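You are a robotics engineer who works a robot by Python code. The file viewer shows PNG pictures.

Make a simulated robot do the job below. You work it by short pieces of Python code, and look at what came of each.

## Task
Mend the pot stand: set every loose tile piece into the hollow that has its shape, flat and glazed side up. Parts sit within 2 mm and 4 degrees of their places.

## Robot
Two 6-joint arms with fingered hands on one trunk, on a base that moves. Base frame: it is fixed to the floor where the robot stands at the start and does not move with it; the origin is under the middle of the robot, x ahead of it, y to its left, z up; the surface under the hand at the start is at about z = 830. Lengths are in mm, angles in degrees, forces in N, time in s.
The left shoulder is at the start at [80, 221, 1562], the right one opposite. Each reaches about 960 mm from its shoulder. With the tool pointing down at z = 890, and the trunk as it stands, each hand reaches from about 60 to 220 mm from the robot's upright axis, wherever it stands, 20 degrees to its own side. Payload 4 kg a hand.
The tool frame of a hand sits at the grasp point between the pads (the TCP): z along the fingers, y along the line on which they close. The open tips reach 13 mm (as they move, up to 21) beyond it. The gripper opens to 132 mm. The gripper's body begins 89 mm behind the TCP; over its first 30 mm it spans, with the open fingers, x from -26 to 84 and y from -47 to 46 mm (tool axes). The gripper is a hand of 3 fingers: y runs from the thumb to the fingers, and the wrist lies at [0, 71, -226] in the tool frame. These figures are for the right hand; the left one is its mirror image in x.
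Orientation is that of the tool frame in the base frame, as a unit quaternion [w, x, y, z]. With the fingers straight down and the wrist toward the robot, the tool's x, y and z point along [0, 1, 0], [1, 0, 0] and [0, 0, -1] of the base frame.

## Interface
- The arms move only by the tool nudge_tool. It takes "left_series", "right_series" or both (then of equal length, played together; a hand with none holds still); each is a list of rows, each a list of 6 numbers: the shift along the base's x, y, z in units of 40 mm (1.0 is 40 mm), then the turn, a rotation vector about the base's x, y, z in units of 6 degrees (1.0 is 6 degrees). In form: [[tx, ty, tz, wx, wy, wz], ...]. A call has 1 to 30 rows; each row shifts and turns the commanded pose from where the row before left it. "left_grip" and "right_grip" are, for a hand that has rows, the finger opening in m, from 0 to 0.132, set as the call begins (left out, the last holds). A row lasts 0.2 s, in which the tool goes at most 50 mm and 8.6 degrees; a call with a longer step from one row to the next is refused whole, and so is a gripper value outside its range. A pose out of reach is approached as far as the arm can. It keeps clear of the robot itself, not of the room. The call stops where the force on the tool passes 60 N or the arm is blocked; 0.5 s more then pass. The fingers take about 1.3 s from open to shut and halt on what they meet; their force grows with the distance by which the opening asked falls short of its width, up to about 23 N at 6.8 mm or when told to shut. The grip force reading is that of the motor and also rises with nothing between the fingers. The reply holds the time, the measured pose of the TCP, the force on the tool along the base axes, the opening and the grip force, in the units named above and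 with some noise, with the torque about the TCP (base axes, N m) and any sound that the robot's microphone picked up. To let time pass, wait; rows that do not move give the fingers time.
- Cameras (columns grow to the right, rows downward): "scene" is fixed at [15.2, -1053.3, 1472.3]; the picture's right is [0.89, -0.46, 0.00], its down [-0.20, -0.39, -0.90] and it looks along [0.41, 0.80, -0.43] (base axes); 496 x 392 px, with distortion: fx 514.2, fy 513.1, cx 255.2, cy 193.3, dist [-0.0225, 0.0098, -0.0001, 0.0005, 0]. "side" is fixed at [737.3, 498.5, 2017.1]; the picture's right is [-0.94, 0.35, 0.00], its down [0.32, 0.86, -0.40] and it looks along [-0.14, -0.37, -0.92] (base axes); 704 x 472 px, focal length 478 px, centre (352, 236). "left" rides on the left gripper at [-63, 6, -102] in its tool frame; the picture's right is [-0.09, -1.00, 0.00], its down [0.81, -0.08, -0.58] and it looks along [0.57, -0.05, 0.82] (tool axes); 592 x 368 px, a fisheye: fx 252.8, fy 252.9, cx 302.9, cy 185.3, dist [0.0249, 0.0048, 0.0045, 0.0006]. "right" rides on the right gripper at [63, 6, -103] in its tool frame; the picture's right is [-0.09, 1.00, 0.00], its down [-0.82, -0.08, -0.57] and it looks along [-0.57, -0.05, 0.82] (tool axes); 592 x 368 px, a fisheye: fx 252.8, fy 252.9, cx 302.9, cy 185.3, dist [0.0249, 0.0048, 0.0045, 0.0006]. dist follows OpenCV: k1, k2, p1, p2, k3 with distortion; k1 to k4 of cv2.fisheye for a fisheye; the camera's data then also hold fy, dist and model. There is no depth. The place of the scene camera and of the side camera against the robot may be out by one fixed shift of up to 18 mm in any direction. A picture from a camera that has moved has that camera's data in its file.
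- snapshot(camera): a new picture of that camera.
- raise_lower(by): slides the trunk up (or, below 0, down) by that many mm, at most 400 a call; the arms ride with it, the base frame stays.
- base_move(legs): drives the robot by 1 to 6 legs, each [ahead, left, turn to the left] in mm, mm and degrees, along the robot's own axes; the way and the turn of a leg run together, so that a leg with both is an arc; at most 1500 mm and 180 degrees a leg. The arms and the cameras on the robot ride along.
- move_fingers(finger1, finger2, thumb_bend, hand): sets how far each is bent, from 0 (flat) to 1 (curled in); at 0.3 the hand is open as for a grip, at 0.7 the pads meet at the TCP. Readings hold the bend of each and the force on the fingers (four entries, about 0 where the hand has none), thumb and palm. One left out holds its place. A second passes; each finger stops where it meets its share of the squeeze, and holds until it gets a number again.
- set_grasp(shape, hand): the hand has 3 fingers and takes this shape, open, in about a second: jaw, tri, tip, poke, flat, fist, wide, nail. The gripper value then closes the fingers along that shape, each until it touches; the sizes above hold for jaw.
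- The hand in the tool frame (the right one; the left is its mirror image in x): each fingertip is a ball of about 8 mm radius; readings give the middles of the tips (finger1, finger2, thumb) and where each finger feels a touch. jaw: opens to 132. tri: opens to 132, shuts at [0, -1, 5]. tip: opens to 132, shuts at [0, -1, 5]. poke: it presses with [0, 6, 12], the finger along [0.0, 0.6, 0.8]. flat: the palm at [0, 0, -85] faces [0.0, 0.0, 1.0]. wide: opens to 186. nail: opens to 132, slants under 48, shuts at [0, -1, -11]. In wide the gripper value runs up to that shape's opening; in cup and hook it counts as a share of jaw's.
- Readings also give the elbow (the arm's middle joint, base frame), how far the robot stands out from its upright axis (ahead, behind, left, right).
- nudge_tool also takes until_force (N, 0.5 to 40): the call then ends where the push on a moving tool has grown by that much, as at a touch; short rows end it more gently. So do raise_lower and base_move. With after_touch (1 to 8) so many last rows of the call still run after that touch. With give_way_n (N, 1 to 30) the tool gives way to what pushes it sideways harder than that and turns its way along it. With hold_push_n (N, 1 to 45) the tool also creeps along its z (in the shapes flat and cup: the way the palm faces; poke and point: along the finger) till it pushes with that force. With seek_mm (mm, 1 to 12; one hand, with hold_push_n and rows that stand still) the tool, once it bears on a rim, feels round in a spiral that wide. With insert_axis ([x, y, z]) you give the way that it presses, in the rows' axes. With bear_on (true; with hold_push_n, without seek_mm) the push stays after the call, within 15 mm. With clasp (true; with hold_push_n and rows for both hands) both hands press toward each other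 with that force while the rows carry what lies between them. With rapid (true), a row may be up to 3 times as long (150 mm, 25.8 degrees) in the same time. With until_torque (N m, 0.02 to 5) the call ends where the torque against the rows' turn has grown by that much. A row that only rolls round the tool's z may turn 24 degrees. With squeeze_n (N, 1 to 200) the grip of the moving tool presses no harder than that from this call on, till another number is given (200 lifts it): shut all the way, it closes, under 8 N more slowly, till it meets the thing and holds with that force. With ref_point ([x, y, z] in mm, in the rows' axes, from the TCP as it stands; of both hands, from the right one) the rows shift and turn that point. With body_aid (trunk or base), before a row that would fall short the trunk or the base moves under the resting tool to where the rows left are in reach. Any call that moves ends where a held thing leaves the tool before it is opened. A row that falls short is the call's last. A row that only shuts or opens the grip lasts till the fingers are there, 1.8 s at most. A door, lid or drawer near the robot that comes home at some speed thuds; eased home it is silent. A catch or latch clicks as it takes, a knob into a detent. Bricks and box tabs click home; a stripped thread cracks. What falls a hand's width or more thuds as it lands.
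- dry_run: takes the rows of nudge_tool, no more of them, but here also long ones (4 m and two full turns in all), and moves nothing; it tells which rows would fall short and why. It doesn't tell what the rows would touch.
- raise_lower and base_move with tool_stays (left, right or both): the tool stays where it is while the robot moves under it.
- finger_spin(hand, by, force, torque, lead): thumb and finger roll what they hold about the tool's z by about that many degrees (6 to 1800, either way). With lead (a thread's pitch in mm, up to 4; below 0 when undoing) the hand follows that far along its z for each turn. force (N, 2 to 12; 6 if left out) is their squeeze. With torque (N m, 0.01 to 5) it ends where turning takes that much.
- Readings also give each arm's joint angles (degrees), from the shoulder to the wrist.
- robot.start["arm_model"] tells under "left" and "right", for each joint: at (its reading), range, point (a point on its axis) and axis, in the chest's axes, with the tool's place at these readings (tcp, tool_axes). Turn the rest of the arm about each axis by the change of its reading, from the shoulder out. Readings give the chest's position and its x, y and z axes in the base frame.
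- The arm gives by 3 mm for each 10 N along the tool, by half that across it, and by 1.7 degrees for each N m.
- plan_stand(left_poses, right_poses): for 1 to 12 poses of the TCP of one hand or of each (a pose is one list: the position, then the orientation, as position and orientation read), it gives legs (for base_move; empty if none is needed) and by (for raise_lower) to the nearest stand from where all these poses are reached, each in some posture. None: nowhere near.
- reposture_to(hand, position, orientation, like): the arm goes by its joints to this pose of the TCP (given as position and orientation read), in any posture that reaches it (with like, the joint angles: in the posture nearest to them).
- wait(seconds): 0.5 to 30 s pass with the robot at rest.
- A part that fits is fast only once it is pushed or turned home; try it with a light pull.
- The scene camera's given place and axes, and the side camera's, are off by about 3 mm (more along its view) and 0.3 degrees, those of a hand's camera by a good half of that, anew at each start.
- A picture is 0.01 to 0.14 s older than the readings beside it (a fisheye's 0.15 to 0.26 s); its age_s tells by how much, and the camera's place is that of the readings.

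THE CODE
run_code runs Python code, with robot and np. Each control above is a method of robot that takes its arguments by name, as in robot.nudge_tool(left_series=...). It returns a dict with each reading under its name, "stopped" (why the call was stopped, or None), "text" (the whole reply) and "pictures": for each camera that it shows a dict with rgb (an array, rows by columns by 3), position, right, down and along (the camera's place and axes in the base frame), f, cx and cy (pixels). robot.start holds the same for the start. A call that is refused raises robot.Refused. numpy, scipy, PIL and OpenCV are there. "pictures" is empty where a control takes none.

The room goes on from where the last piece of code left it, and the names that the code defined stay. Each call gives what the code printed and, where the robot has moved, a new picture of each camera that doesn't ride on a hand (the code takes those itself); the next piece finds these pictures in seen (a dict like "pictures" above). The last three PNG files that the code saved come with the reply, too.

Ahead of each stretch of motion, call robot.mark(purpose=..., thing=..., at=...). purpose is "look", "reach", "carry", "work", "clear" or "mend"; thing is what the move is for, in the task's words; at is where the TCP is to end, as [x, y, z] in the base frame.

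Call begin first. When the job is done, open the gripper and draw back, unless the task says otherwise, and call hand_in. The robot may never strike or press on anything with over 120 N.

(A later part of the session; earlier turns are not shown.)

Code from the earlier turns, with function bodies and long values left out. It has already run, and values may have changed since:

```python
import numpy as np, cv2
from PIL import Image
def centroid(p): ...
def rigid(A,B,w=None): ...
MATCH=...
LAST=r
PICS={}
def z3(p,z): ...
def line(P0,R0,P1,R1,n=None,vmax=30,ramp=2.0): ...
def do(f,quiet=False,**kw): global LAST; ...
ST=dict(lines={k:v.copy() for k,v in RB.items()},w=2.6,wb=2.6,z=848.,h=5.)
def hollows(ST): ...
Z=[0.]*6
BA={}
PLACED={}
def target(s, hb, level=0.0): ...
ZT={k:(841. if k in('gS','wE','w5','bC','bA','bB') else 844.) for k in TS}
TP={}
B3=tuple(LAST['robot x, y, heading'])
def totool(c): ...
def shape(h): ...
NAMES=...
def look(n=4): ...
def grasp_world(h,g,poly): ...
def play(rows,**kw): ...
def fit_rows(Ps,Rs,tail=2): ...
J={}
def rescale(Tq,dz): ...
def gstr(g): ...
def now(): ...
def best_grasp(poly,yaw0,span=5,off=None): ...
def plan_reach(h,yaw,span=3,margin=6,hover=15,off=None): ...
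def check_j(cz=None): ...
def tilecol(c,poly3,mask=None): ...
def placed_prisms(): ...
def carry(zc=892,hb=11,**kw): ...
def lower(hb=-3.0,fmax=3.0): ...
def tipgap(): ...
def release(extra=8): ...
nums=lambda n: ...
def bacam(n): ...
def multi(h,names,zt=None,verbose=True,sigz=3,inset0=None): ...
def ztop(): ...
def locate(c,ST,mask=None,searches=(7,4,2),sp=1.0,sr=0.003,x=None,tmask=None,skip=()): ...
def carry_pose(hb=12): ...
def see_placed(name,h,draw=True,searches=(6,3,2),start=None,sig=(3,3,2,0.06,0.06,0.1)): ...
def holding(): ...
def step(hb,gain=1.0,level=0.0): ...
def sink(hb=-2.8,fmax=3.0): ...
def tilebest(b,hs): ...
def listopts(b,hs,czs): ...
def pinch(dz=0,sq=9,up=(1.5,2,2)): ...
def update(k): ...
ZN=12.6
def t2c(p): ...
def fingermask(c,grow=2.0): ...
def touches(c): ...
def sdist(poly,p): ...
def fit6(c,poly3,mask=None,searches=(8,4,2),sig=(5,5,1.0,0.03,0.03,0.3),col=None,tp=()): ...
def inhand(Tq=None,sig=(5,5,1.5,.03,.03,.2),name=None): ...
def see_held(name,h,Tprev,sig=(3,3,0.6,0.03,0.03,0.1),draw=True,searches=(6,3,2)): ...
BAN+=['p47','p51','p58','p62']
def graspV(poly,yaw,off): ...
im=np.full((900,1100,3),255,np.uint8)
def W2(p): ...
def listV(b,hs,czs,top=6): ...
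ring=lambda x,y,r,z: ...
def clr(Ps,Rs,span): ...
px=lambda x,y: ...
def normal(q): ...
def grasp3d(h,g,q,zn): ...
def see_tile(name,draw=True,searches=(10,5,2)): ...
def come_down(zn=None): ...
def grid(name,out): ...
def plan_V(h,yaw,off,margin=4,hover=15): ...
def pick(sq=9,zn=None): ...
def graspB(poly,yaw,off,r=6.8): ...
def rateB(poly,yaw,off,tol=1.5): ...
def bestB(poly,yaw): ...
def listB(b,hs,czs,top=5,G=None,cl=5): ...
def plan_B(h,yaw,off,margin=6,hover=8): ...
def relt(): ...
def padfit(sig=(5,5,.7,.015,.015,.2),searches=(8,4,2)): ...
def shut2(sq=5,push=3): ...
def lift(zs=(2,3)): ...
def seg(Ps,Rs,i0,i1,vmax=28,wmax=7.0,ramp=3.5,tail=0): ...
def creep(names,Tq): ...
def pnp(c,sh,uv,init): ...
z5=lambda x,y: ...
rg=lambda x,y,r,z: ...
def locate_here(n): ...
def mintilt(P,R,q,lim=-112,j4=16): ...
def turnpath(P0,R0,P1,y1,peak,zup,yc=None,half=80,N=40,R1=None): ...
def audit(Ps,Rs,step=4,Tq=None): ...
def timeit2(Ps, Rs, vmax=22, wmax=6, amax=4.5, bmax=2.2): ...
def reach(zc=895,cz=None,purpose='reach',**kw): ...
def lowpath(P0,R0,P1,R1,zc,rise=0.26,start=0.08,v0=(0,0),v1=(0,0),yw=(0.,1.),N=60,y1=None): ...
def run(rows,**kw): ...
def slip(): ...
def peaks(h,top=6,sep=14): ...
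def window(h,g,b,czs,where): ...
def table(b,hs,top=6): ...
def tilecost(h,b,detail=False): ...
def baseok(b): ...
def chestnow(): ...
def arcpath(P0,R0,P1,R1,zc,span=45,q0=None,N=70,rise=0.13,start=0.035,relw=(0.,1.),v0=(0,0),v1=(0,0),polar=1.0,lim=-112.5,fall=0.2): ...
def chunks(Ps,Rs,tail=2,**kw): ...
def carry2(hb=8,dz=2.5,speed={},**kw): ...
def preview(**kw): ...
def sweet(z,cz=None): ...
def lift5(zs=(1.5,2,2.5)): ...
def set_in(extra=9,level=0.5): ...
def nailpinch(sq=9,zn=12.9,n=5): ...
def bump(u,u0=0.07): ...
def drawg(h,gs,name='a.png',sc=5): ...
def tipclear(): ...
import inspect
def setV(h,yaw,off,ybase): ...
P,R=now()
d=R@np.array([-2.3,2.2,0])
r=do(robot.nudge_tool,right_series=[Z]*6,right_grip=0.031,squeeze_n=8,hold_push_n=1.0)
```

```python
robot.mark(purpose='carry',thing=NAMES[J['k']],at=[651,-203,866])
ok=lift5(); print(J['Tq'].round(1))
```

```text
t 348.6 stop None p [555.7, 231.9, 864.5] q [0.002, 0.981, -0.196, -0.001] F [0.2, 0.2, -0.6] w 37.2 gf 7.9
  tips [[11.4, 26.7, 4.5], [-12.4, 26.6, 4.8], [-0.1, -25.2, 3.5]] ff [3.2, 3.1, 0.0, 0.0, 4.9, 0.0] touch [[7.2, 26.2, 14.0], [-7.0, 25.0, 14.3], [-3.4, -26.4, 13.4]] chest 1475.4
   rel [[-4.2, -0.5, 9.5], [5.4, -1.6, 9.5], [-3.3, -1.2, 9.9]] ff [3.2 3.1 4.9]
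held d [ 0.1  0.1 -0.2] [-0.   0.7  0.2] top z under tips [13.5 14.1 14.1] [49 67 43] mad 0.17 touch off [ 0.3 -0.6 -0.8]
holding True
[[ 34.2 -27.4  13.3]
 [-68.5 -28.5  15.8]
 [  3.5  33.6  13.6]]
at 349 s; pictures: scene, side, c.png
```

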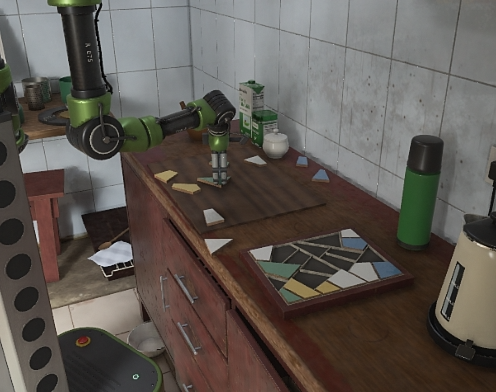

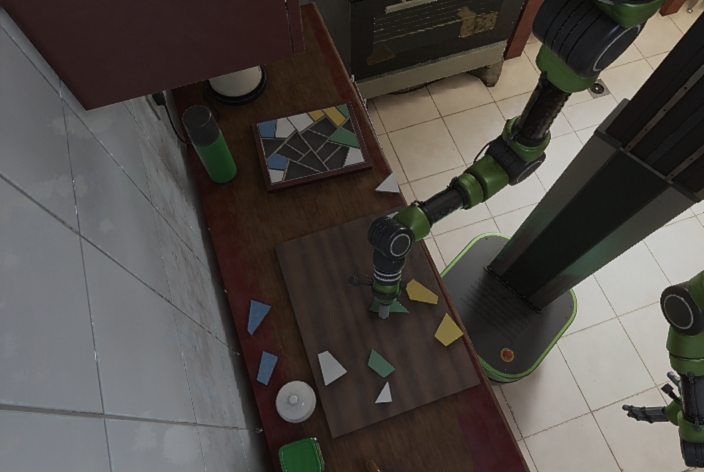

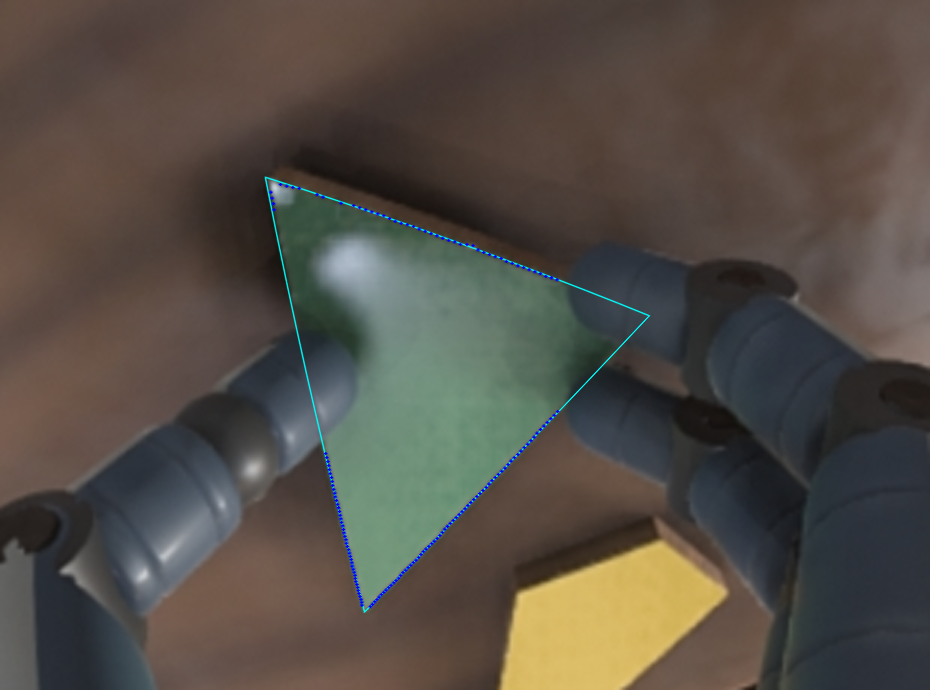

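```python
carry2(hb=8)
```

```text
arc rel -136->-61 tilt 0 err 0.0001 clear 72 at 1.00 body 0 Jmin [  11.   -7.    0.   52.   32. -107.   58.] Jmax [ 65.  32.   0. 104.  40. -72. 124.]
[20]
t 353.7 stop None p [651.5, -203.6, 878.8] q [-0.001, 0.999, -0.037, 0.003] F [0.2, 0.6, -0.9] w 37.2 gf 8.5
  tips [[11.4, 26.7, 4.5], [-12.4, 26.6, 4.8], [-0.1, -25.2, 3.5]] ff [3.1, 2.8, 0.0, 0.0, 4.1, 0.0] touch [[7.1, 25.9, 14.1], [-6.2, 25.0, 13.6], [-5.3, -27.3, 13.1]] chest 1476.1
   rel [[-4.3, -0.8, 9.6], [6.2, -1.6, 8.8], [-5.2, -2.1, 9.6]] ff [3.1 2.8 4.1]
p148 in hand d [ 0.21 -0.29  0.18] [-0.2  0.6 -0.4] [62 50 48] mad 0.54 ztool 14.4 | cam [ 0.5 -1.8  0.1] 422 324 mad 0.20
   need [-1.77  0.78] dyaw -0.45 tilt [-2.1  0.4] hb [9.9 6.  9. ] gaps [ 1.7  1.4 -0.6] tcp [ 651.8 -205.4  881.9] ff [3.1 2.8 4.1]
at 354 s; pictures: scene, side, a.png
```

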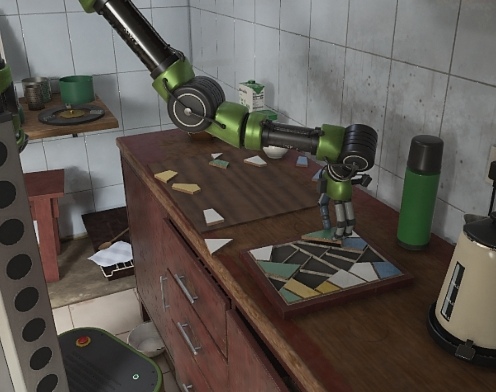

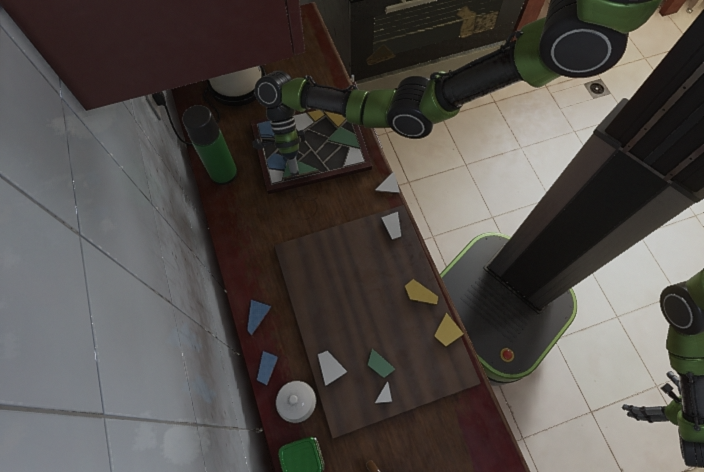

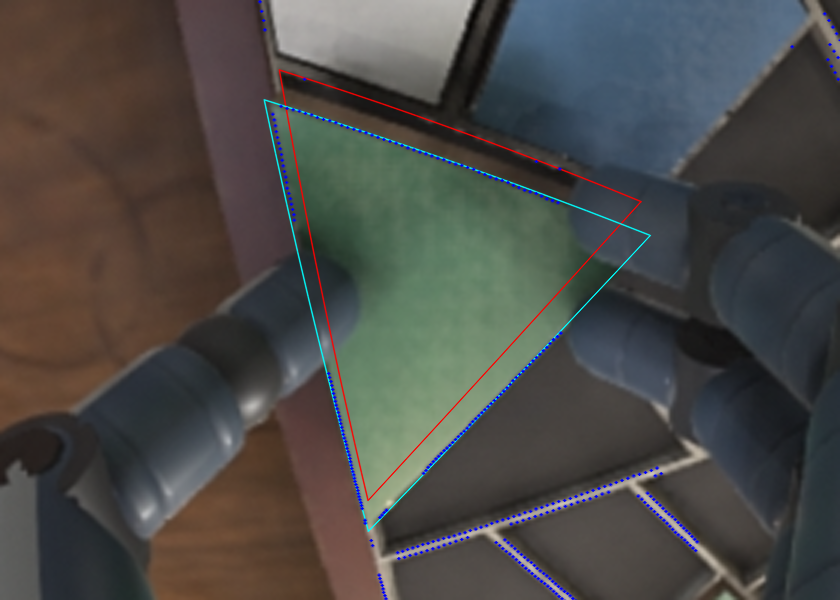

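```python
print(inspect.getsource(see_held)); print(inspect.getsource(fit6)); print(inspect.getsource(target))
from PIL import Image
im=PICS['p148']['rgb']; Image.fromarray(im).crop((215,55,400,230)).resize((1110,1050),Image.BICUBIC).save('z.png')
```

```text
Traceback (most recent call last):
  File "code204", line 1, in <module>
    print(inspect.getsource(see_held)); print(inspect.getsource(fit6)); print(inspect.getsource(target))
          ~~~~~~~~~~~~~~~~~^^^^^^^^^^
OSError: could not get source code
at 354 s; pictures: none, as the robot has not moved
```

```python
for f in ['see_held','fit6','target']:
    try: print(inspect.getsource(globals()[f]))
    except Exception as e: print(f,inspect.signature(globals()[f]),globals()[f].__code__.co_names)
from PIL import Image
im=PICS['p148']['rgb']; Image.fromarray(im).crop((215,55,400,230)).resize((1110,1050),Image.BICUBIC).save('z.png')
```

```text
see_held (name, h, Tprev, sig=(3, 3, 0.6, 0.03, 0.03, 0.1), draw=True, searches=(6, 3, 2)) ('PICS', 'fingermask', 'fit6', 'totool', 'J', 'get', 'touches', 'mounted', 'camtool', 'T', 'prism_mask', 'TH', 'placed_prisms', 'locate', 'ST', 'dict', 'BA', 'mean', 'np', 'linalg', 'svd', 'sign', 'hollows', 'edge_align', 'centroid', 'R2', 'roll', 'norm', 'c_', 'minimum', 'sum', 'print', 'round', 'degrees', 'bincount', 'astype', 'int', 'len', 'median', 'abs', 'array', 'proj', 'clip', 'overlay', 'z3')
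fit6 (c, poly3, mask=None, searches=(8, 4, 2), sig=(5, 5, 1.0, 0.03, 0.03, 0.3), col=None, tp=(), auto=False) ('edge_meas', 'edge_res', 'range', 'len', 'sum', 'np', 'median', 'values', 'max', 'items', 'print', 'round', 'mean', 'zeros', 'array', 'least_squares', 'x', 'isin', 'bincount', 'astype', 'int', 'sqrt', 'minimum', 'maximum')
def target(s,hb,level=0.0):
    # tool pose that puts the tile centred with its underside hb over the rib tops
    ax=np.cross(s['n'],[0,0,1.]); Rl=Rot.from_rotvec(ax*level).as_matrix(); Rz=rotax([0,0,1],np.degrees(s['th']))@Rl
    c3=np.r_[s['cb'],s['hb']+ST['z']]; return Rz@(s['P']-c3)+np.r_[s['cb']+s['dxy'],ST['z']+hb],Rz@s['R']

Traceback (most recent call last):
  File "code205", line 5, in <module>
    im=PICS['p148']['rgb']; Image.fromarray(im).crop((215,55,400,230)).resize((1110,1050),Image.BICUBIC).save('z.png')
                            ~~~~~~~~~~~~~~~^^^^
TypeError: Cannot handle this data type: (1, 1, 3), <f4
at 354 s; pictures: none, as the robot has not moved
```

```python
def zoom(n,box,s=6,name='z.png',gamma=1.0):
    im=np.asarray(PICS[n]['rgb'],float); im=im/ (255. if im.max()>2 else 1.)
    Image.fromarray((np.clip(im,0,1)**gamma*255).astype(np.uint8)).crop(box).resize(((box[2]-box[0])*s,(box[3]-box[1])*s),Image.BICUBIC).save(name)
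zoom('p148',(215,55,400,230),5,gamma=0.7)
```

```text
at 354 s; pictures: z.png
```

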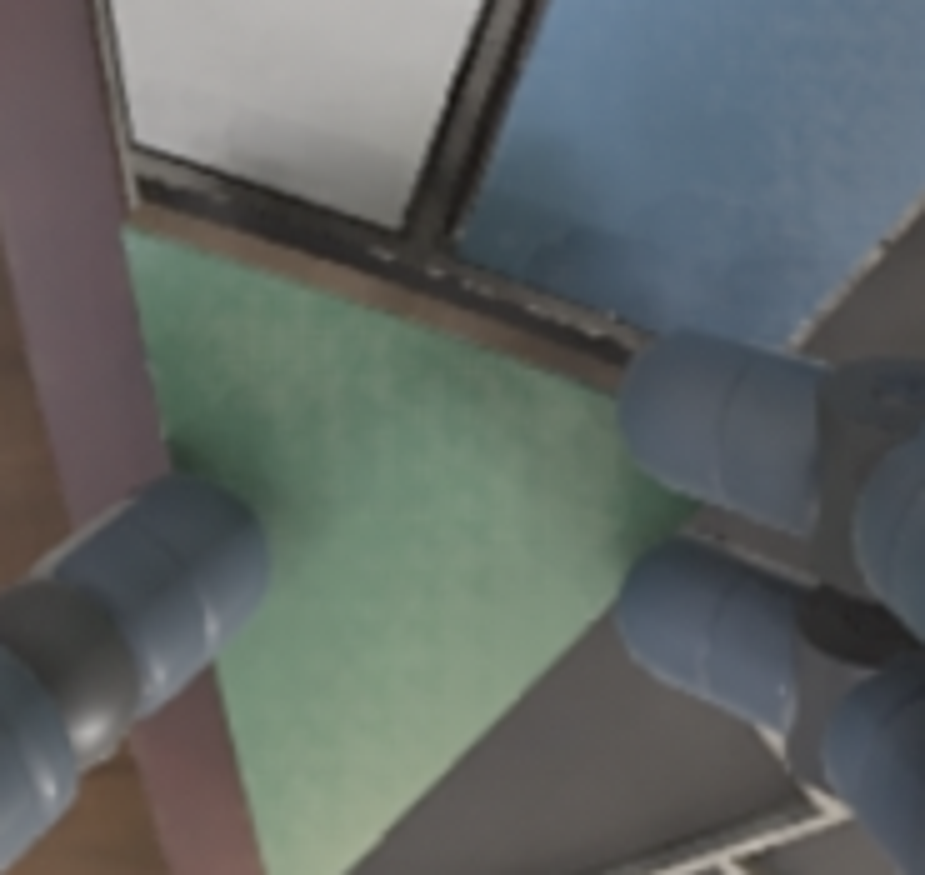

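```python
c=totool(PICS['p148']); fm=fingermask(c,1)
for sg in [(1.5,1.5,0.3,0.008,0.008,0.05),(3,3,1,.05,.05,.1),(3,3,3,.1,.1,.1)]:
    T,x,M,res=fit6(c,J['Tq'],fm,searches=(4,3,2),sig=sg)
    print(sg,x[:3].round(2),np.degrees(x[3:]).round(1),'mad %.2f'%(1.48*np.median(abs(res))),T.round(1).tolist(),[(np.round(np.polyfit(M[M[:,0]==i,1],res[M[:,0]==i],1),2)).tolist() for i in range(3)])
n0='p147'; c0=totool(PICS[n0]); T0,x,M,res=fit6(c0,J['Tq'],fingermask(c0,1),searches=(4,3,2),sig=(3,3,1,.05,.05,.1)); print(n0,T0.round(1).tolist(),'mad %.2f'%(1.48*np.median(abs(res))))
```

```text
(1.5, 1.5, 0.3, 0.008, 0.008, 0.05) [-0.23  0.14  0.2 ] [-0.1  0.4  0.4] mad 0.31 [[34.1, -27.6, 13.0], [-68.5, -28.6, 17.3], [3.5, 33.4, 13.6]] [[-1.29, 1.11], [-0.37, 0.3], [-0.04, 0.25]]
(3, 3, 1, 0.05, 0.05, 0.1) [-0.57  0.41  0.55] [1.  1.1 0.8] mad 0.10 [[33.9, -27.0, 12.5], [-68.6, -28.8, 17.9], [2.8, 33.8, 14.5]] [[-0.2, 0.16], [0.43, -0.2], [-0.04, 0.06]]
(3, 3, 3, 0.1, 0.1, 0.1) [-0.7   0.37  0.77] [1.  0.9 0.8] mad 0.09 [[33.8, -27.0, 12.8], [-68.8, -28.9, 18.0], [2.7, 33.8, 14.8]] [[-0.06, 0.04], [0.13, -0.07], [0.03, -0.02]]
p147 [[33.8, -27.1, 13.4], [-68.8, -28.7, 16.0], [2.9, 33.8, 14.7]] mad 0.12
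at 354 s; pictures: none, as the robot has not moved
```

```python
T,x,M,res=fit6(c,J['Tq'],fm,searches=(4,3,2),sig=(3,3,1,.05,.05,.1)); J['Tq']=rescale(T,-0.5)
J['s']=see_held('p148',J['h'],J['Tq'],sig=(1.5,1.5,0.3,0.02,0.02,0.05)); J['Tq']=J['s']['Tq']
s=step(2.6,level=0.85)
```

```text
p148 in hand d [ 0.18 -0.21 -0.06] [-0.6 -0.3 -0.4] [61 50 47] mad 0.20 ztool 14.4 | cam [ 0.5 -1.8  0.1] 424 324 mad 0.21
   need [-1.78  0.95] dyaw -0.00 tilt [-2.9  0. ] hb [10.6  5.4  8.9] gaps [ 2.2  1.8 -0.7] tcp [ 651.8 -205.4  881.8] ff [3.1 2.8 4.1]
p149 in hand d [-0.09  0.   -0.  ] [-0.   0.   0.1] [61 64 47] mad 0.16 ztool 14.4 | cam [-1.5  0.3 -0. ] 401 331 mad 0.19
   need [ 0.8  -0.14] dyaw 0.09 tilt [-0.6  0. ] hb [3.  1.9 2.7] gaps [1.2 0.8 1.9] tcp [ 650.3 -204.3  875.7] ff [2.9 2.8 4.1]
   cmd [-0.79  0.94 -6.11  0.02  2.49 -0.  ] got [-1.56  1.1  -6.14]
at 355 s; pictures: scene, side, a.png
```

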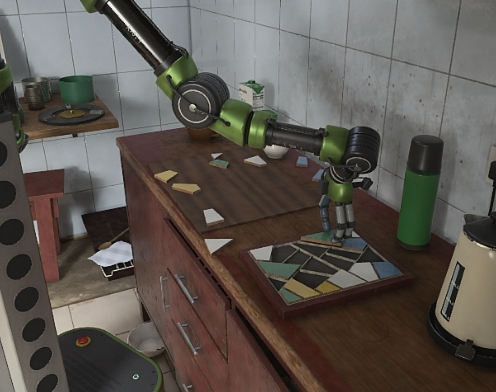

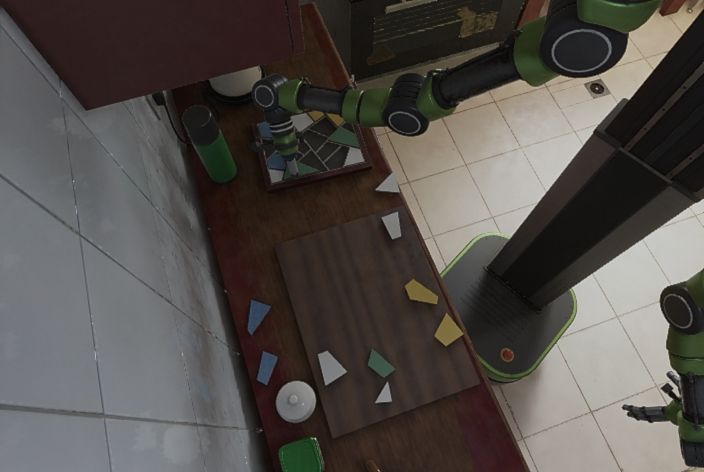

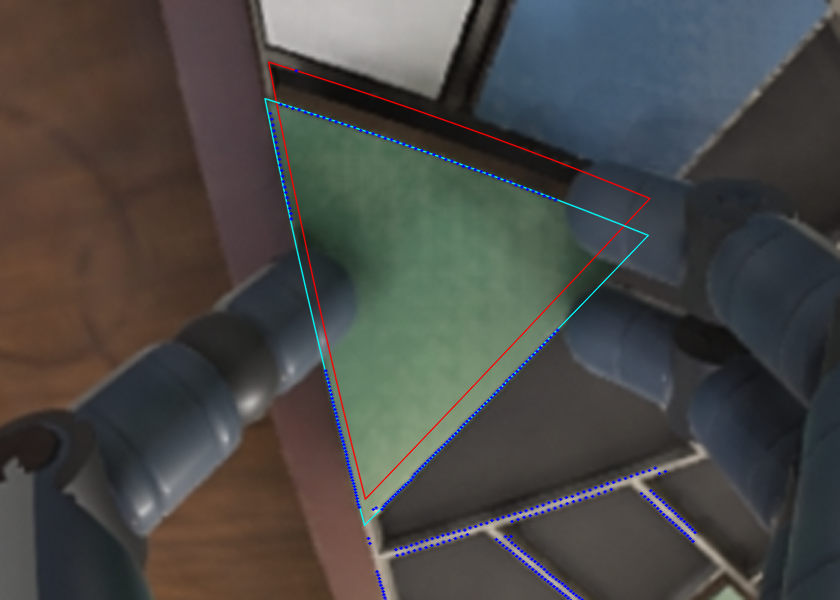

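```python
ok=sink(); s=J['s']
if ok and s['gap'].min()>-0.1 and (s['Bw'][:,2].max()-ST['z'])<-0.3: d=release(9)
else: print('LOOK')
```

```text
p150 in hand d [ 0.23 -0.17 -0.44] [-0.2  0.1 -0.3] [59 66 46] mad 0.26 ztool 14.0 | cam [-0.  -0.4  1. ] 396 324 mad 0.21
   need [ 0.19 -0.17] dyaw -0.17 tilt [-0.7  0.3] hb [-1.6 -2.9 -1.8] gaps [1.2 1.  1.6] tcp [ 650.6 -204.4  870.6] ff [4.5 2.9 4.4]
   sunk got [ 0.33 -0.08 -5.08]
t 358.3 stop None p [650.7, -204.4, 878.3] q [0.0, 0.999, -0.037, -0.019] F [0.1, 0.8, 0.8] w 44.9 gf 0.0
  tips [[12.4, 30.7, 4.7], [-11.9, 29.9, 6.1], [-0.2, -30.4, 3.8]] ff [0.1, 0.0, 0.1, 0.0, 0.0, 0.0] touch None chest 1476.1
p151 H4 free: d [-1.09  0.52 -0.46] [ 1.3 -0.1 -0.7] res 0.25 | flat: d [-0.75  0.57] yaw -0.4 res 0.34 [74 78 54] | ribs 455 329 mad 0.20
at 358 s; pictures: scene, side, a.png, b.png
```

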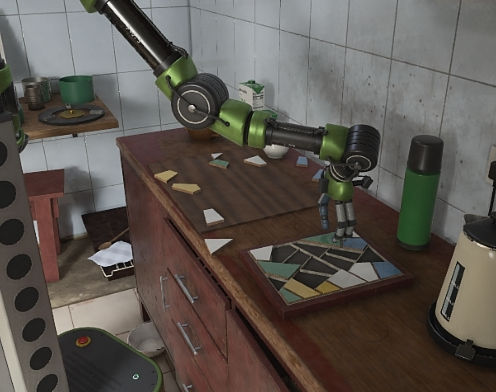

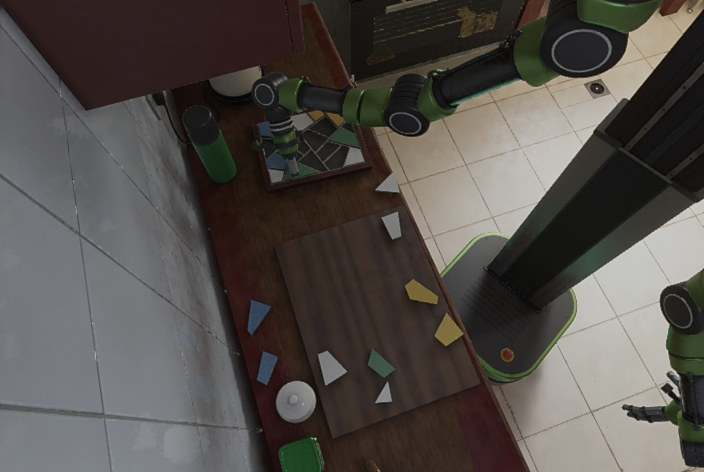

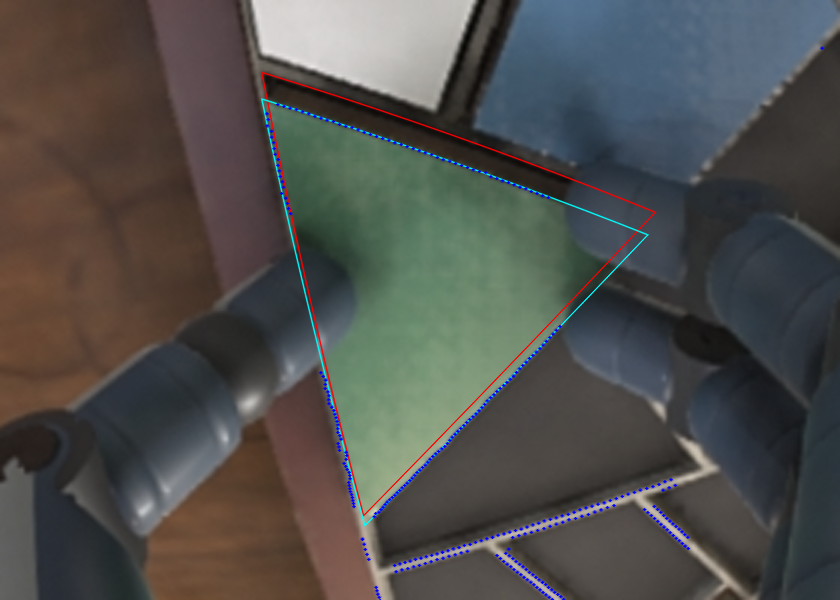

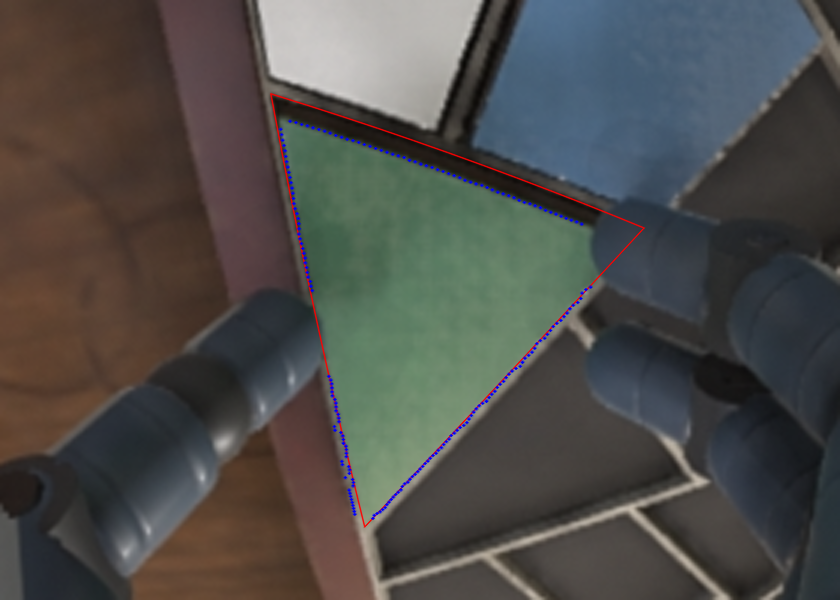

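```python
print(BAN[-12:],[n for n in BA if nums(n)>135])
```

```text
['p51', 'p58', 'p62', 'p66', 'p70', 'p87', 'p99', 'p102', 'p110', 'p114', 'p119', 'p123'] ['p148', 'p149', 'p150', 'p151']
at 358 s; pictures: none, as the robot has not moved
```

```python
print(sorted(BA,key=nums)[-16:])
table(B3,[16,19,20,18,7,3,2,8,9],top=6)
import PIL.ImageDraw as ID
def plot_plan(name='z.png'):
    S=2.4; x0,y0=400,-420; W,H=560,300
    im=Image.new('RGB',(900,900),'white'); d=ID.Draw(im)
    f=lambda p:(450-(p[1]+290)*2.3,800-(p[0]-440)*2.3)
    for h,H_ in hollows(ST).items() if isinstance(hollows(ST),dict) else enumerate(hollows(ST)):
        if H_ is None: continue
        d.polygon([f(p) for p in H_],outline='black',fill='lightgray' if h in PLACED else None); c=centroid(H_); d.text(f(c),'%d %s'%(h,MATCH[h][0]) if h in MATCH else str(h),fill='red')
    im.save(name)
plot_plan()
```

```text
['p101', 'p102', 'p110', 'p111', 'p112', 'p113', 'p114', 'p119', 'p120', 'p121', 'p122', 'p123', 'p148', 'p149', 'p150', 'p151']
16 wT [634. 444.] r 559 -> 450
    V y  -6 o  1 w26 n[44 52  1] c 6 | rel   86 ->   50 | pick 1320-1500 (clear 103) place 1540-1580
    V y 112 o -1 w32 n[63 74 10] c14 | rel -156 ->  168 | pick 1300-1580 (clear 94) place 1440-1580
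    V y-130 o  3 w29 n[72 55 12] c16 | rel  -38 ->  -74 | pick - (clear 81) place 1460-1580
19 wB [733. 340.] r 586 -> 511
    E y  30 o -2 w48 n[14 14 15] c12 | rel  -16 ->   75 | pick - (clear -7) place 1420-1560
    E y-150 o  2 w48 n[15 15 14] c12 | rel  164 -> -104 | pick 1300-1560 (clear -4) place 1300-1580
    E y 118 o  2 w70 n[4 4 7] c13 | rel   72 ->  164 | pick 1360-1440 (clear 37) place 1320-1580
    V y-172 o-10 w53 n[37 66  8] c18 | rel  142 -> -127 | pick 1300-1560 (clear 14) place 1300-1580
    V y  56 o  9 w56 n[66 40 11] c22 | rel   10 ->  101 | pick - (clear -7) place 1300-1580
20 yA [433. 358.] r 356 -> 506
    E y -64 o -2 w60 n[5 5 6] c 8 | rel  150 ->  -13 | pick 1300-1580 (clear 273) place -
    E y 118 o  4 w60 n[4 4 7] c 8 | rel  -28 ->  170 | pick - (clear 246) place 1500-1580
    E y  32 o  2 w55 n[13 13 14] c14 | rel -114 ->   83 | pick 1300-1580 (clear 258) place 1380-1580
    E y-148 o -2 w55 n[14 14 13] c14 | rel   66 ->  -97 | pick 1520-1580 (clear 277) place 1320-1580
    V y-130 o  6 w53 n[61 32  5] c14 | rel   84 ->  -79 | pick 1440-1580 (clear 291) place 1400-1560
18 gA [620. 375.] r 506 -> 461
    E y -60 o  2 w35 n[2 2 1] c 1 | rel   -5 ->  -17 | pick - (clear 95) place 1560-1560
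    E y 120 o -2 w35 n[1 1 2] c 1 | rel  175 ->  163 | pick - (clear 101) place 1300-1580
    V y  54 o -3 w57 n[65 38  0] c14 | rel  109 ->   97 | pick 1300-1580 (clear 111) place 1340-1580
    V y-170 o  1 w61 n[44 71  6] c20 | rel -115 -> -127 | pick 1320-1580 (clear 97) place 1300-1580
7 bA [876. 287.] r 700 -> 559
    E y-140 o -2 w34 n[6 6 5] c 2 | rel  130 -> -102 | pick 1300-1360 (clear -20) place 1300-1540
    E y  40 o -2 w34 n[5 5 6] c 2 | rel  -50 ->   78 | pick - (clear -72) place 1360-1500
    E y -60 o  5 w67 n[2 2 1] c11 | rel -150 ->  -22 | pick 1300-1380 (clear -24) place -
3 bB [863. 156.] r 661 -> 484
    E y  30 o  1 w42 n[15 15 14] c13 | rel  -44 ->   67 | pick - (clear -56) place 1460-1580
    E y-150 o -2 w41 n[14 14 15] c13 | rel  136 -> -113 | pick 1300-1440 (clear -5) place 1320-1580
    V y-124 o 10 w50 n[63 40 11] c18 | rel  162 ->  -86 | pick 1300-1460 (clear -16) place 1380-1580
    V y   4 o-10 w53 n[41 65 12] c20 | rel  -70 ->   42 | pick - (clear -32) place 1520-1540
    V y 120 o  0 w74 n[76 75  1] c25 | rel   46 ->  157 | pick - (clear -44) place 1320-1580
2 y5 [458. 246.] r 299 -> 423
    V y 118 o -4 w47 n[26 33  1] c 5 | rel   -1 ->  159 | pick - (clear 279) place 1300-1580
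    E y -48 o  1 w46 n[13 13 12] c10 | rel -167 ->   -7 | pick 1340-1580 (clear 287) place -
    E y 134 o  2 w44 n[10 10 15] c13 | rel   15 ->  176 | pick - (clear 282) place -
    V y  52 o -5 w83 n[33 36  2] c23 | rel  -67 ->   94 | pick 1520-1580 (clear 282) place 1380-1580
    V y-164 o 10 w81 n[38 52  0] c25 | rel   77 -> -122 | pick 1480-1580 (clear 315) place 1300-1580
8 wD [452.  46.] r 249 -> 547
    E y-156 o  0 w40 n[ 8  8 10] c 3 | rel -177 -> -114 | pick - (clear 394) place 1300-1580
    E y  24 o -2 w41 n[10 10  8] c 3 | rel    3 ->   66 | pick - (clear 340) place 1420-1500
    E y -60 o  2 w69 n[2 2 1] c11 | rel  -81 ->  -18 | pick 1460-1580 (clear 362) place -
9 wE [413. -74.] r 260 -> 616
    V y -58 o -2 w47 n[53 54  0] c 6 | rel  156 ->  -19 | pick - (clear 370) place -
    V y 176 o  6 w51 n[72 54  1] c13 | rel   30 -> -145 | pick - (clear 306) place 1300-1540
    V y  66 o -5 w52 n[56 71  2] c13 | rel  -80 ->  104 | pick 1460-1580 (clear 341) place 1300-1460
at 358 s; pictures: z.png
```

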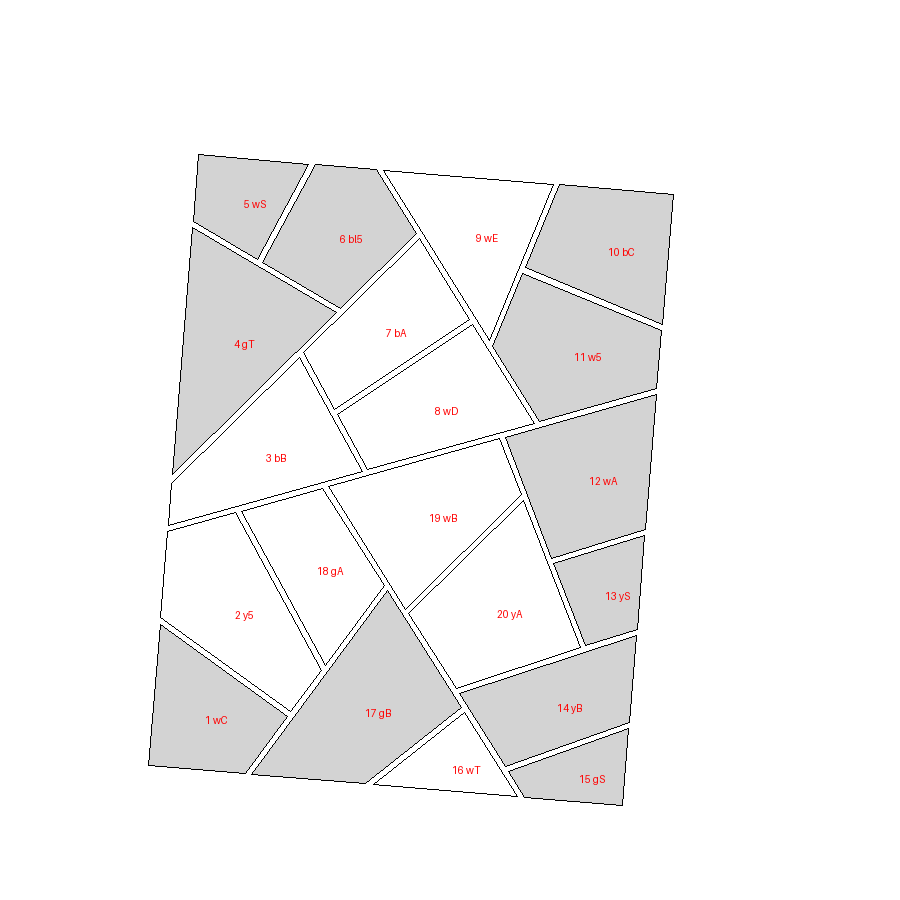

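```python
for yaw in (-7,-6,-5):
    for off in (0.5,1,1.5): print(gstr({**graspV(shape(16),yaw,off),'cost':0}))
plan_V(16,-6,1,margin=4)
for cz in (1475,1500,1515,1530,1545): print(cz); check_j(cz)
print(robot.start['arm_model']['right'].keys() if isinstance(robot.start['arm_model']['right'],dict) else '')
```

```text
yaw -7.0 off 0.5 w 25.5 ang 4 worst 4 ds -5.0 com -0.1 nang [45. 51.  2.] edges [0, 2, 1] cost 0
yaw -7.0 off 1.0 w 26.1 ang 3 worst 3 ds -6.1 com -0.6 nang [45. 51.  2.] edges [0, 2, 1] cost 0
yaw -7.0 off 1.5 w 26.7 ang 2 worst 2 ds -7.2 com -1.2 nang [45. 51.  2.] edges [0, 2, 1] cost 0
yaw -6.0 off 0.5 w 25.6 ang 3 worst 3 ds -5.2 com -0.1 nang [44. 52.  1.] edges [0, 2, 1] cost 0
yaw -6.0 off 1.0 w 26.2 ang 2 worst 2 ds -6.3 com -0.7 nang [44. 52.  1.] edges [0, 2, 1] cost 0
yaw -6.0 off 1.5 w 26.9 ang 1 worst 1 ds -7.5 com -1.2 nang [44. 52.  1.] edges [0, 2, 1] cost 0
yaw -5.0 off 0.5 w 25.7 ang 2 worst 2 ds -5.5 com -0.2 nang [43. 53.  0.] edges [0, 2, 1] cost 0
yaw -5.0 off 1.0 w 26.4 ang 1 worst 1 ds -6.6 com -0.8 nang [43. 53.  0.] edges [0, 2, 1] cost 0
yaw -5.0 off 1.5 w 27.1 ang 2 worst 2 ds -7.7 com -1.3 nang [43. 53.  0.] edges [0, 2, 1] cost 0
wT yaw -6.0 off 1.0 w 26.2 ang 2 worst 2 ds -6.3 com -0.7 nang [44. 52.  1.] edges [0, 2, 1] cost 0
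1475
  hover True [-22.  33.  -0.  50. -39. -92. -76.] clear 108 body 0
  pick True [-22.  34.  -0.  45. -39. -89. -74.] clear 107 body 0
  over True [  76.   19.    0.   73.  -31. -120.  -53.] clear 174 body 0
  place True [  76.   19.    0.   70.  -30. -117.  -51.] clear 172 body 0
1500
  hover True [-22.  35.  -0.  42. -39. -87. -72.] clear 108 body 0
  pick True [-22.  37.  -0.  36. -39. -84. -70.] clear 107 body 0
  over True [  76.   19.    0.   69.  -30. -116.  -50.] clear 174 body 0
  place True [  76.   20.    0.   65.  -29. -113.  -49.] clear 172 body 0
1515
  hover True [-22.  37.  -0.  36. -39. -84. -70.] clear 108 body 0
  pick True [-22.  40.  -0.  28. -40. -80. -66.] clear 107 body 0
  over True [  76.   20.    0.   65.  -29. -113.  -49.] clear 174 body 0
  place True [  76.   20.    0.   62.  -28. -111.  -47.] clear 172 body 0
1530
  hover True [-22.  40.  -0.  28. -40. -80. -66.] clear 108 body 0
  pick False [-22.  46.  -0.  12. -41. -73. -60.] clear 107 body 0
  over True [  76.   20.    0.   62.  -28. -111.  -47.] clear 174 body 0
  place True [  76.   21.    0.   58.  -28. -108.  -46.] clear 172 body 0
1545
  hover False [-22.  46.  -0.  12. -41. -73. -60.] clear 108 body 0
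  pick False [-22.  45.  -0.  12. -41. -72. -60.] clear 107 body 0
  over True [  76.   21.    0.   58.  -28. -108.  -46.] clear 174 body 0
  place True [  76.   22.    0.   53.  -27. -105.  -44.] clear 172 body 0
dict_keys(['at', 'range', 'point', 'axis', 'slides', 'tcp', 'tool_axes'])
at 358 s; pictures: none, as the robot has not moved
```

```python
def planV2(h,yaw,offs=np.arange(-14,14.1,0.25),margin=6,hover=15):
    gs=[graspV(shape(h),yaw,o) for o in offs]; gs=[g for g in gs if g and g['edges'][0]!=g['edges'][1]]
    off=min(gs,key=lambda g:abs(g['ds']))['off']; plan_V(h,yaw,off,margin=margin,hover=hover)
    g=J['g']; d=np.array([np.cos(np.radians(yaw)),np.sin(np.radians(yaw))]); g['mid']=g['mid']+1.0*d
    J['open']=max(g['w']-17,g['wb'])+2*margin; k=J['k']
    xy,R=grasp_world(h,g,TP[k]); J['hover']=(np.r_[xy,ZT[k]+ZN+hover],R); print('open',J['open'],'wb',g['wb'])
planV2(16,-4.8,margin=6); tipclear(); check_j(1517)
```

```text
wT yaw -4.8 off -2.0 w 22.6 ang 8 worst 8 ds 0.1 com 2.6 nang [43. 53.  0.] edges [0, 2, 1] cost 0
open 33.7589376343152 wb 21.758937634315203
tips to other tiles []
  hover True [-22.  37.  -0.  34. -40. -83. -70.] clear 104 body 0
  pick True [-22.  41.  -0.  25. -40. -78. -66.] clear 103 body 0
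  over True [  76.   20.    0.   65.  -30. -112.  -50.] clear 173 body 0
  place True [  76.   21.    0.   61.  -29. -110.  -48.] clear 171 body 0
at 358 s; pictures: none, as the robot has not moved
```

```python
P1,R1_=J['hover']; robot.mark(purpose='reach',thing=NAMES[J['k']],at=(P1-[0,0,15]).round().tolist())
do(robot.raise_lower,by=39.0)
P0,Rr0=now(); Ps,Rs=arcpath(P0,Rr0,P1,R1_,900,span=J['open']/2+16); print(J['arcok']); parts=chunks(Ps,Rs,vmax=48,wmax=8.4,amax=14,bmax=4); print([len(p) for p in parts])
print(np.array(Ps)[::7].round()); print(robot.dry_run(right_series=np.vstack(parts)[:30].tolist())['text'])
```

```text
t 359.5 stop None p [651.6, -203.0, 916.8] q [0.0, 0.999, -0.037, -0.019] F [0.3, -0.4, -0.5] w 44.6 gf 0.0
  tips [[12.4, 30.7, 4.7], [-11.9, 29.9, 6.1], [-0.2, -30.4, 3.8]] ff [0.0, 0.1, 0.0, 0.1, 0.0, 0.0] touch None chest 1515.3
arc rel -61->86 tilt 1 err 0.0001 clear 44 at 0.12 body 0 Jmin [ -21.   34.    0.   22.  -40. -109.  -70.] Jmax [ 64.  47.   0.  49.  32. -83.  59.]
True
[17, 18]
[[ 652. -203.  917.]
 [ 657. -196.  902.]
 [ 683. -160.  900.]
 [ 713.  -93.  900.]
 [ 736.   -3.  900.]
 [ 743.  100.  900.]
 [ 729.  205.  900.]
 [ 699.  298.  900.]
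 [ 669.  375.  900.]
 [ 645.  428.  886.]
 [ 634.  447.  873.]]
every row is in reach
right fingertips at the last pose, as now bent (base frame): [[630.0, 431.0, 890.0], [652.0, 441.0, 890.0], [665.0, 380.0, 891.0]]
at 360 s; pictures: scene, side
```

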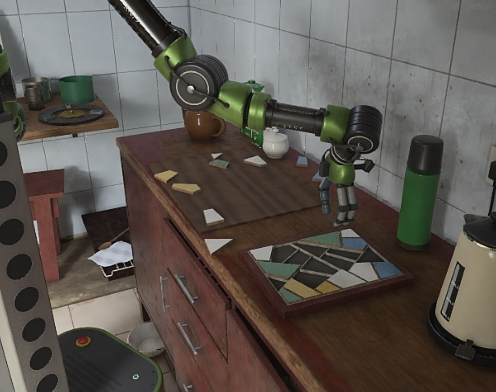

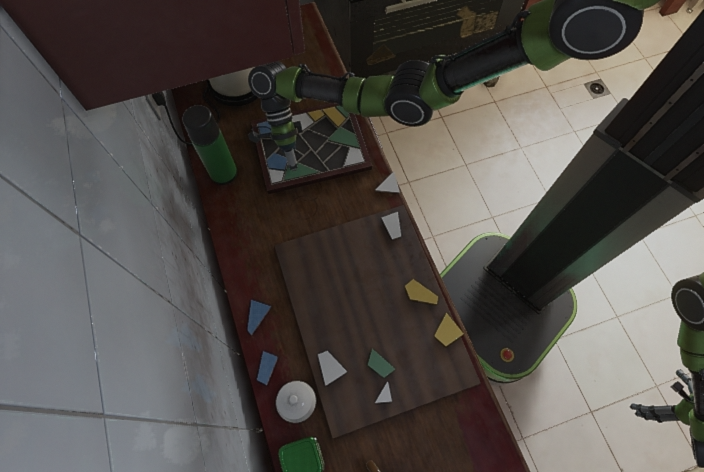

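```python
Ps,Rs=arcpath(P0,Rr0,P1,R1_,900,span=J['open']/2+16,polar=0.6); print(J['arcok'])
rows=fit_rows(Ps,Rs); print(len(rows))
if J['arcok']:
    play(rows,right_grip=round(J['open']/1000,4)); q,m=see_tile(look()); print(J['Tq'].round(1))
```

```text
arc rel -61->86 tilt 1 err 0.0001 clear 44 at 0.12 body 0 Jmin [ -21.   34.    0.   22.  -40. -109.  -70.] Jmax [ 64.  47.   0.  49.  32. -83.  59.]
True
30
t 366.4 stop None p [632.7, 446.5, 874.5] q [-0.002, -0.314, 0.949, -0.003] F [1.2, 0.0, -0.3] w 34.2 gf 0.1
  tips [[12.6, 25.0, 4.0], [-12.0, 25.2, 6.4], [0.0, -25.9, 3.8]] ff [0.1, 0.0, 0.1, 0.0, 0.1, 0.1] touch None chest 1513.8
tile wT d [-0.  -2.5  1.4] rot [-0.  -0.   0.4] [39 51 33] mad 0.13
[[ -0.   16.4  28.5]
 [ 33.3 -14.8  28.7]
 [-23.6 -14.2  28.6]]
at 366 s; pictures: scene, side, a.png
```

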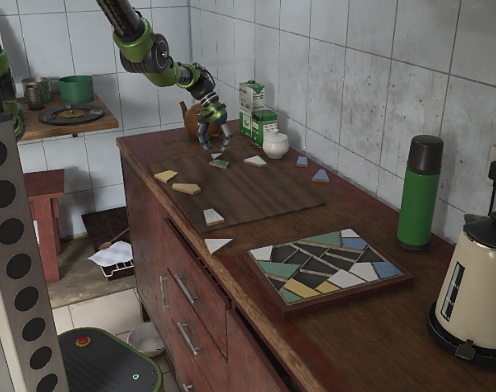

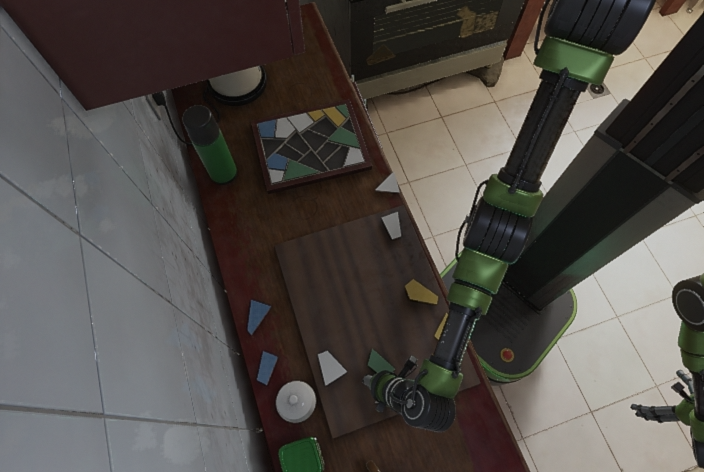

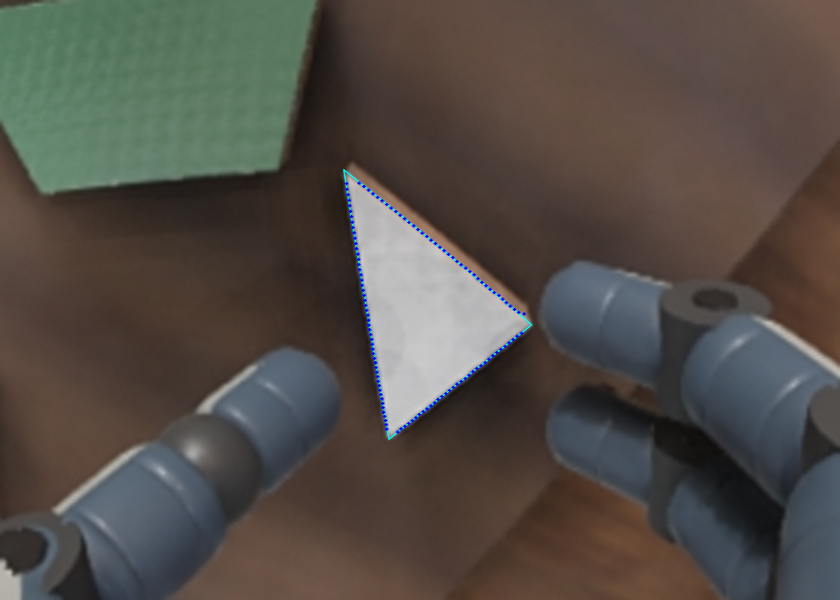

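```python
def pinch3(sq=8,extra=5.0,short=5.5,zn=13.2,n=5):
    g=J['g']; wn=g['w']-17; q=J['q'] if 'q0' in J else z3(J['q'][:,:2],J['q'][:,2].mean())
    P1,R=grasp3d(J['h'],g,q,zn+5.0); P0,Rr0=now()
    rows=np.r_[line(P0,Rr0,P1,R,n=2,ramp=1.0),[Z,Z]]
    do(robot.nudge_tool,quiet=True,right_series=rows.tolist(),right_grip=round(max(wn+extra,0)/1000,4))
    c=totool(PICS[look()]); Tq0=(J['q']-P1)@R
    Tq,x,M,res=fit6(c,Tq0,fingermask(c,1),sig=(4,4,1.0,.004,.004,.2)); print('above d',x[:3].round(1),np.degrees(x[3:]).round(1),'z %.2f'%Tq[:,2].mean(),np.bincount(M[:,0].astype(int)),'mad %.2f'%(1.48*np.median(abs(res))),'tips',LAST['right_fingertips'])
    if np.abs(x[:2]).max()>3.5 or abs(x[2])>2.6: raise RuntimeError('check pose')
    th,tr=rigid(Tq0[:,:2],Tq[:,:2])[:2]; e=Tq.mean(0)-Tq0.mean(0); D=Tq[:,2].mean()-zn
    rows=np.zeros((4,6)); rows[:,:3]=np.outer([.3,.3,.22,.18],D*R[:,2])/40; rows[0,:3]+=R@np.r_[e[:2],0]/40; rows[0,3:]=R[:,2]*np.degrees(x[5])/6
    r=do(robot.nudge_tool,quiet=True,right_series=rows.tolist()+[Z],until_force=2.0)
    t=LAST.get('right_touch')
    if not r['stopped'] and (t is None or all(a is None for a in t)):
        r=do(robot.nudge_tool,quiet=True,right_series=[(R[:,2]*0.8/40).tolist()+[0,0,0]]*3+[Z],until_force=1.5)
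    print('touch-down',r['stopped'],'z',r['right_position'][2],'F',r['right_force']); relt()
    J['Tq']=Tq0+[0,0,14-Tq0[:,2].mean()]; J['usetouch']=False
    c=totool(PICS[look()]); Tq,x,M,res=fit6(c,J['Tq'],fingermask(c,1),sig=(3,3,1.5,.004,.004,.1)); print('down d',x[:3].round(1),np.degrees(x[3:]).round(1),'z %.2f'%Tq[:,2].mean()); J['Tq']=Tq
    if np.abs(x[:2]).max()>2.2: raise RuntimeError('check pose')
    r=do(robot.nudge_tool,right_series=[Z]*n,right_grip=round(max(wn-short,0)/1000,4),squeeze_n=sq,hold_push_n=1.0); relt(); print('   meanF',r.get('right_mean force'))
    J['usetouch']=True; inhand(sig=(3,3,1.5,.01,.01,.1))
    t=LAST.get('right_touch'); tp=np.array(LAST['right_fingertips'])
    ok=t is not None and all(x is not None and x[2]-p[2]>6.7 and x[2]>11.8 for x,p in zip(t,tp)) and LAST['right_finger_force']>0.7*sq
    print('nails engaged',ok); return ok
if pinch3(sq=8):
    robot.mark(purpose='carry',thing=NAMES[J['k']],at=np.r_[J['g']['mid'],868].round().tolist()); lift5()
print(J['Tq'].round(1))
```

```text
above d [-0.9  1.7 -0.3] [ 0.  -0.   0.1] z 17.92 [19 25 14] mad 0.10 tips [[12.2, 11.6, 3.8], [-12.7, 11.4, 4.1], [0.3, -11.8, 3.2]]
touch-down stopped in row 3 (right hand): the force on the tool changed by as much as was asked; the commanded pose now lies on the row's line, as far along as the tool got z 861.3 F [-0.7, -0.7, -0.1]
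   rel [None, [4.7, -2.3, 9.7], None] ff [0.  0.5 0. ]
down d [-0.3 -0.   1.7] [ 0.   0.  -0.2] z 15.67
t 370.4 stop stopped in row 4 (right hand): the held thing left the tool; p [633.7, 445.5, 861.8] q [-0.002, -0.314, 0.949, 0.002] F [-0.3, -0.2, 0.4] w 0.2 gf 5.0
  tips [[12.1, 5.1, 4.8], [-11.9, 4.5, 4.7], [0.0, -6.9, 4.1]] ff [0.0, 0.1, 0.0, 0.0, 0.8, 0.0] touch [None, None, [-0.5, -6.4, 13.1]] chest 1513.8
  TEXT ['stopped in row 4 (right hand): the held thing left the tool; the commanded pose is now the measured one']
   rel [None, None, [-0.5, 0.5, 9.0]] ff [0.  0.1 0.8]
   meanF [0.07, 0.28, 0.55]
held d [-0.9  5.8  0.1] [-0.  -0.   7.4] top z under tips [15.7 15.7 15.7] [0 1 0] mad 0.50 touch off [-0.3]
nails engaged False
[[ -5.   23.1  15.7]
 [ 32.1  -3.4  15.7]
 [-24.4 -10.3  15.7]]
at 370 s; pictures: scene, side, c.png
```

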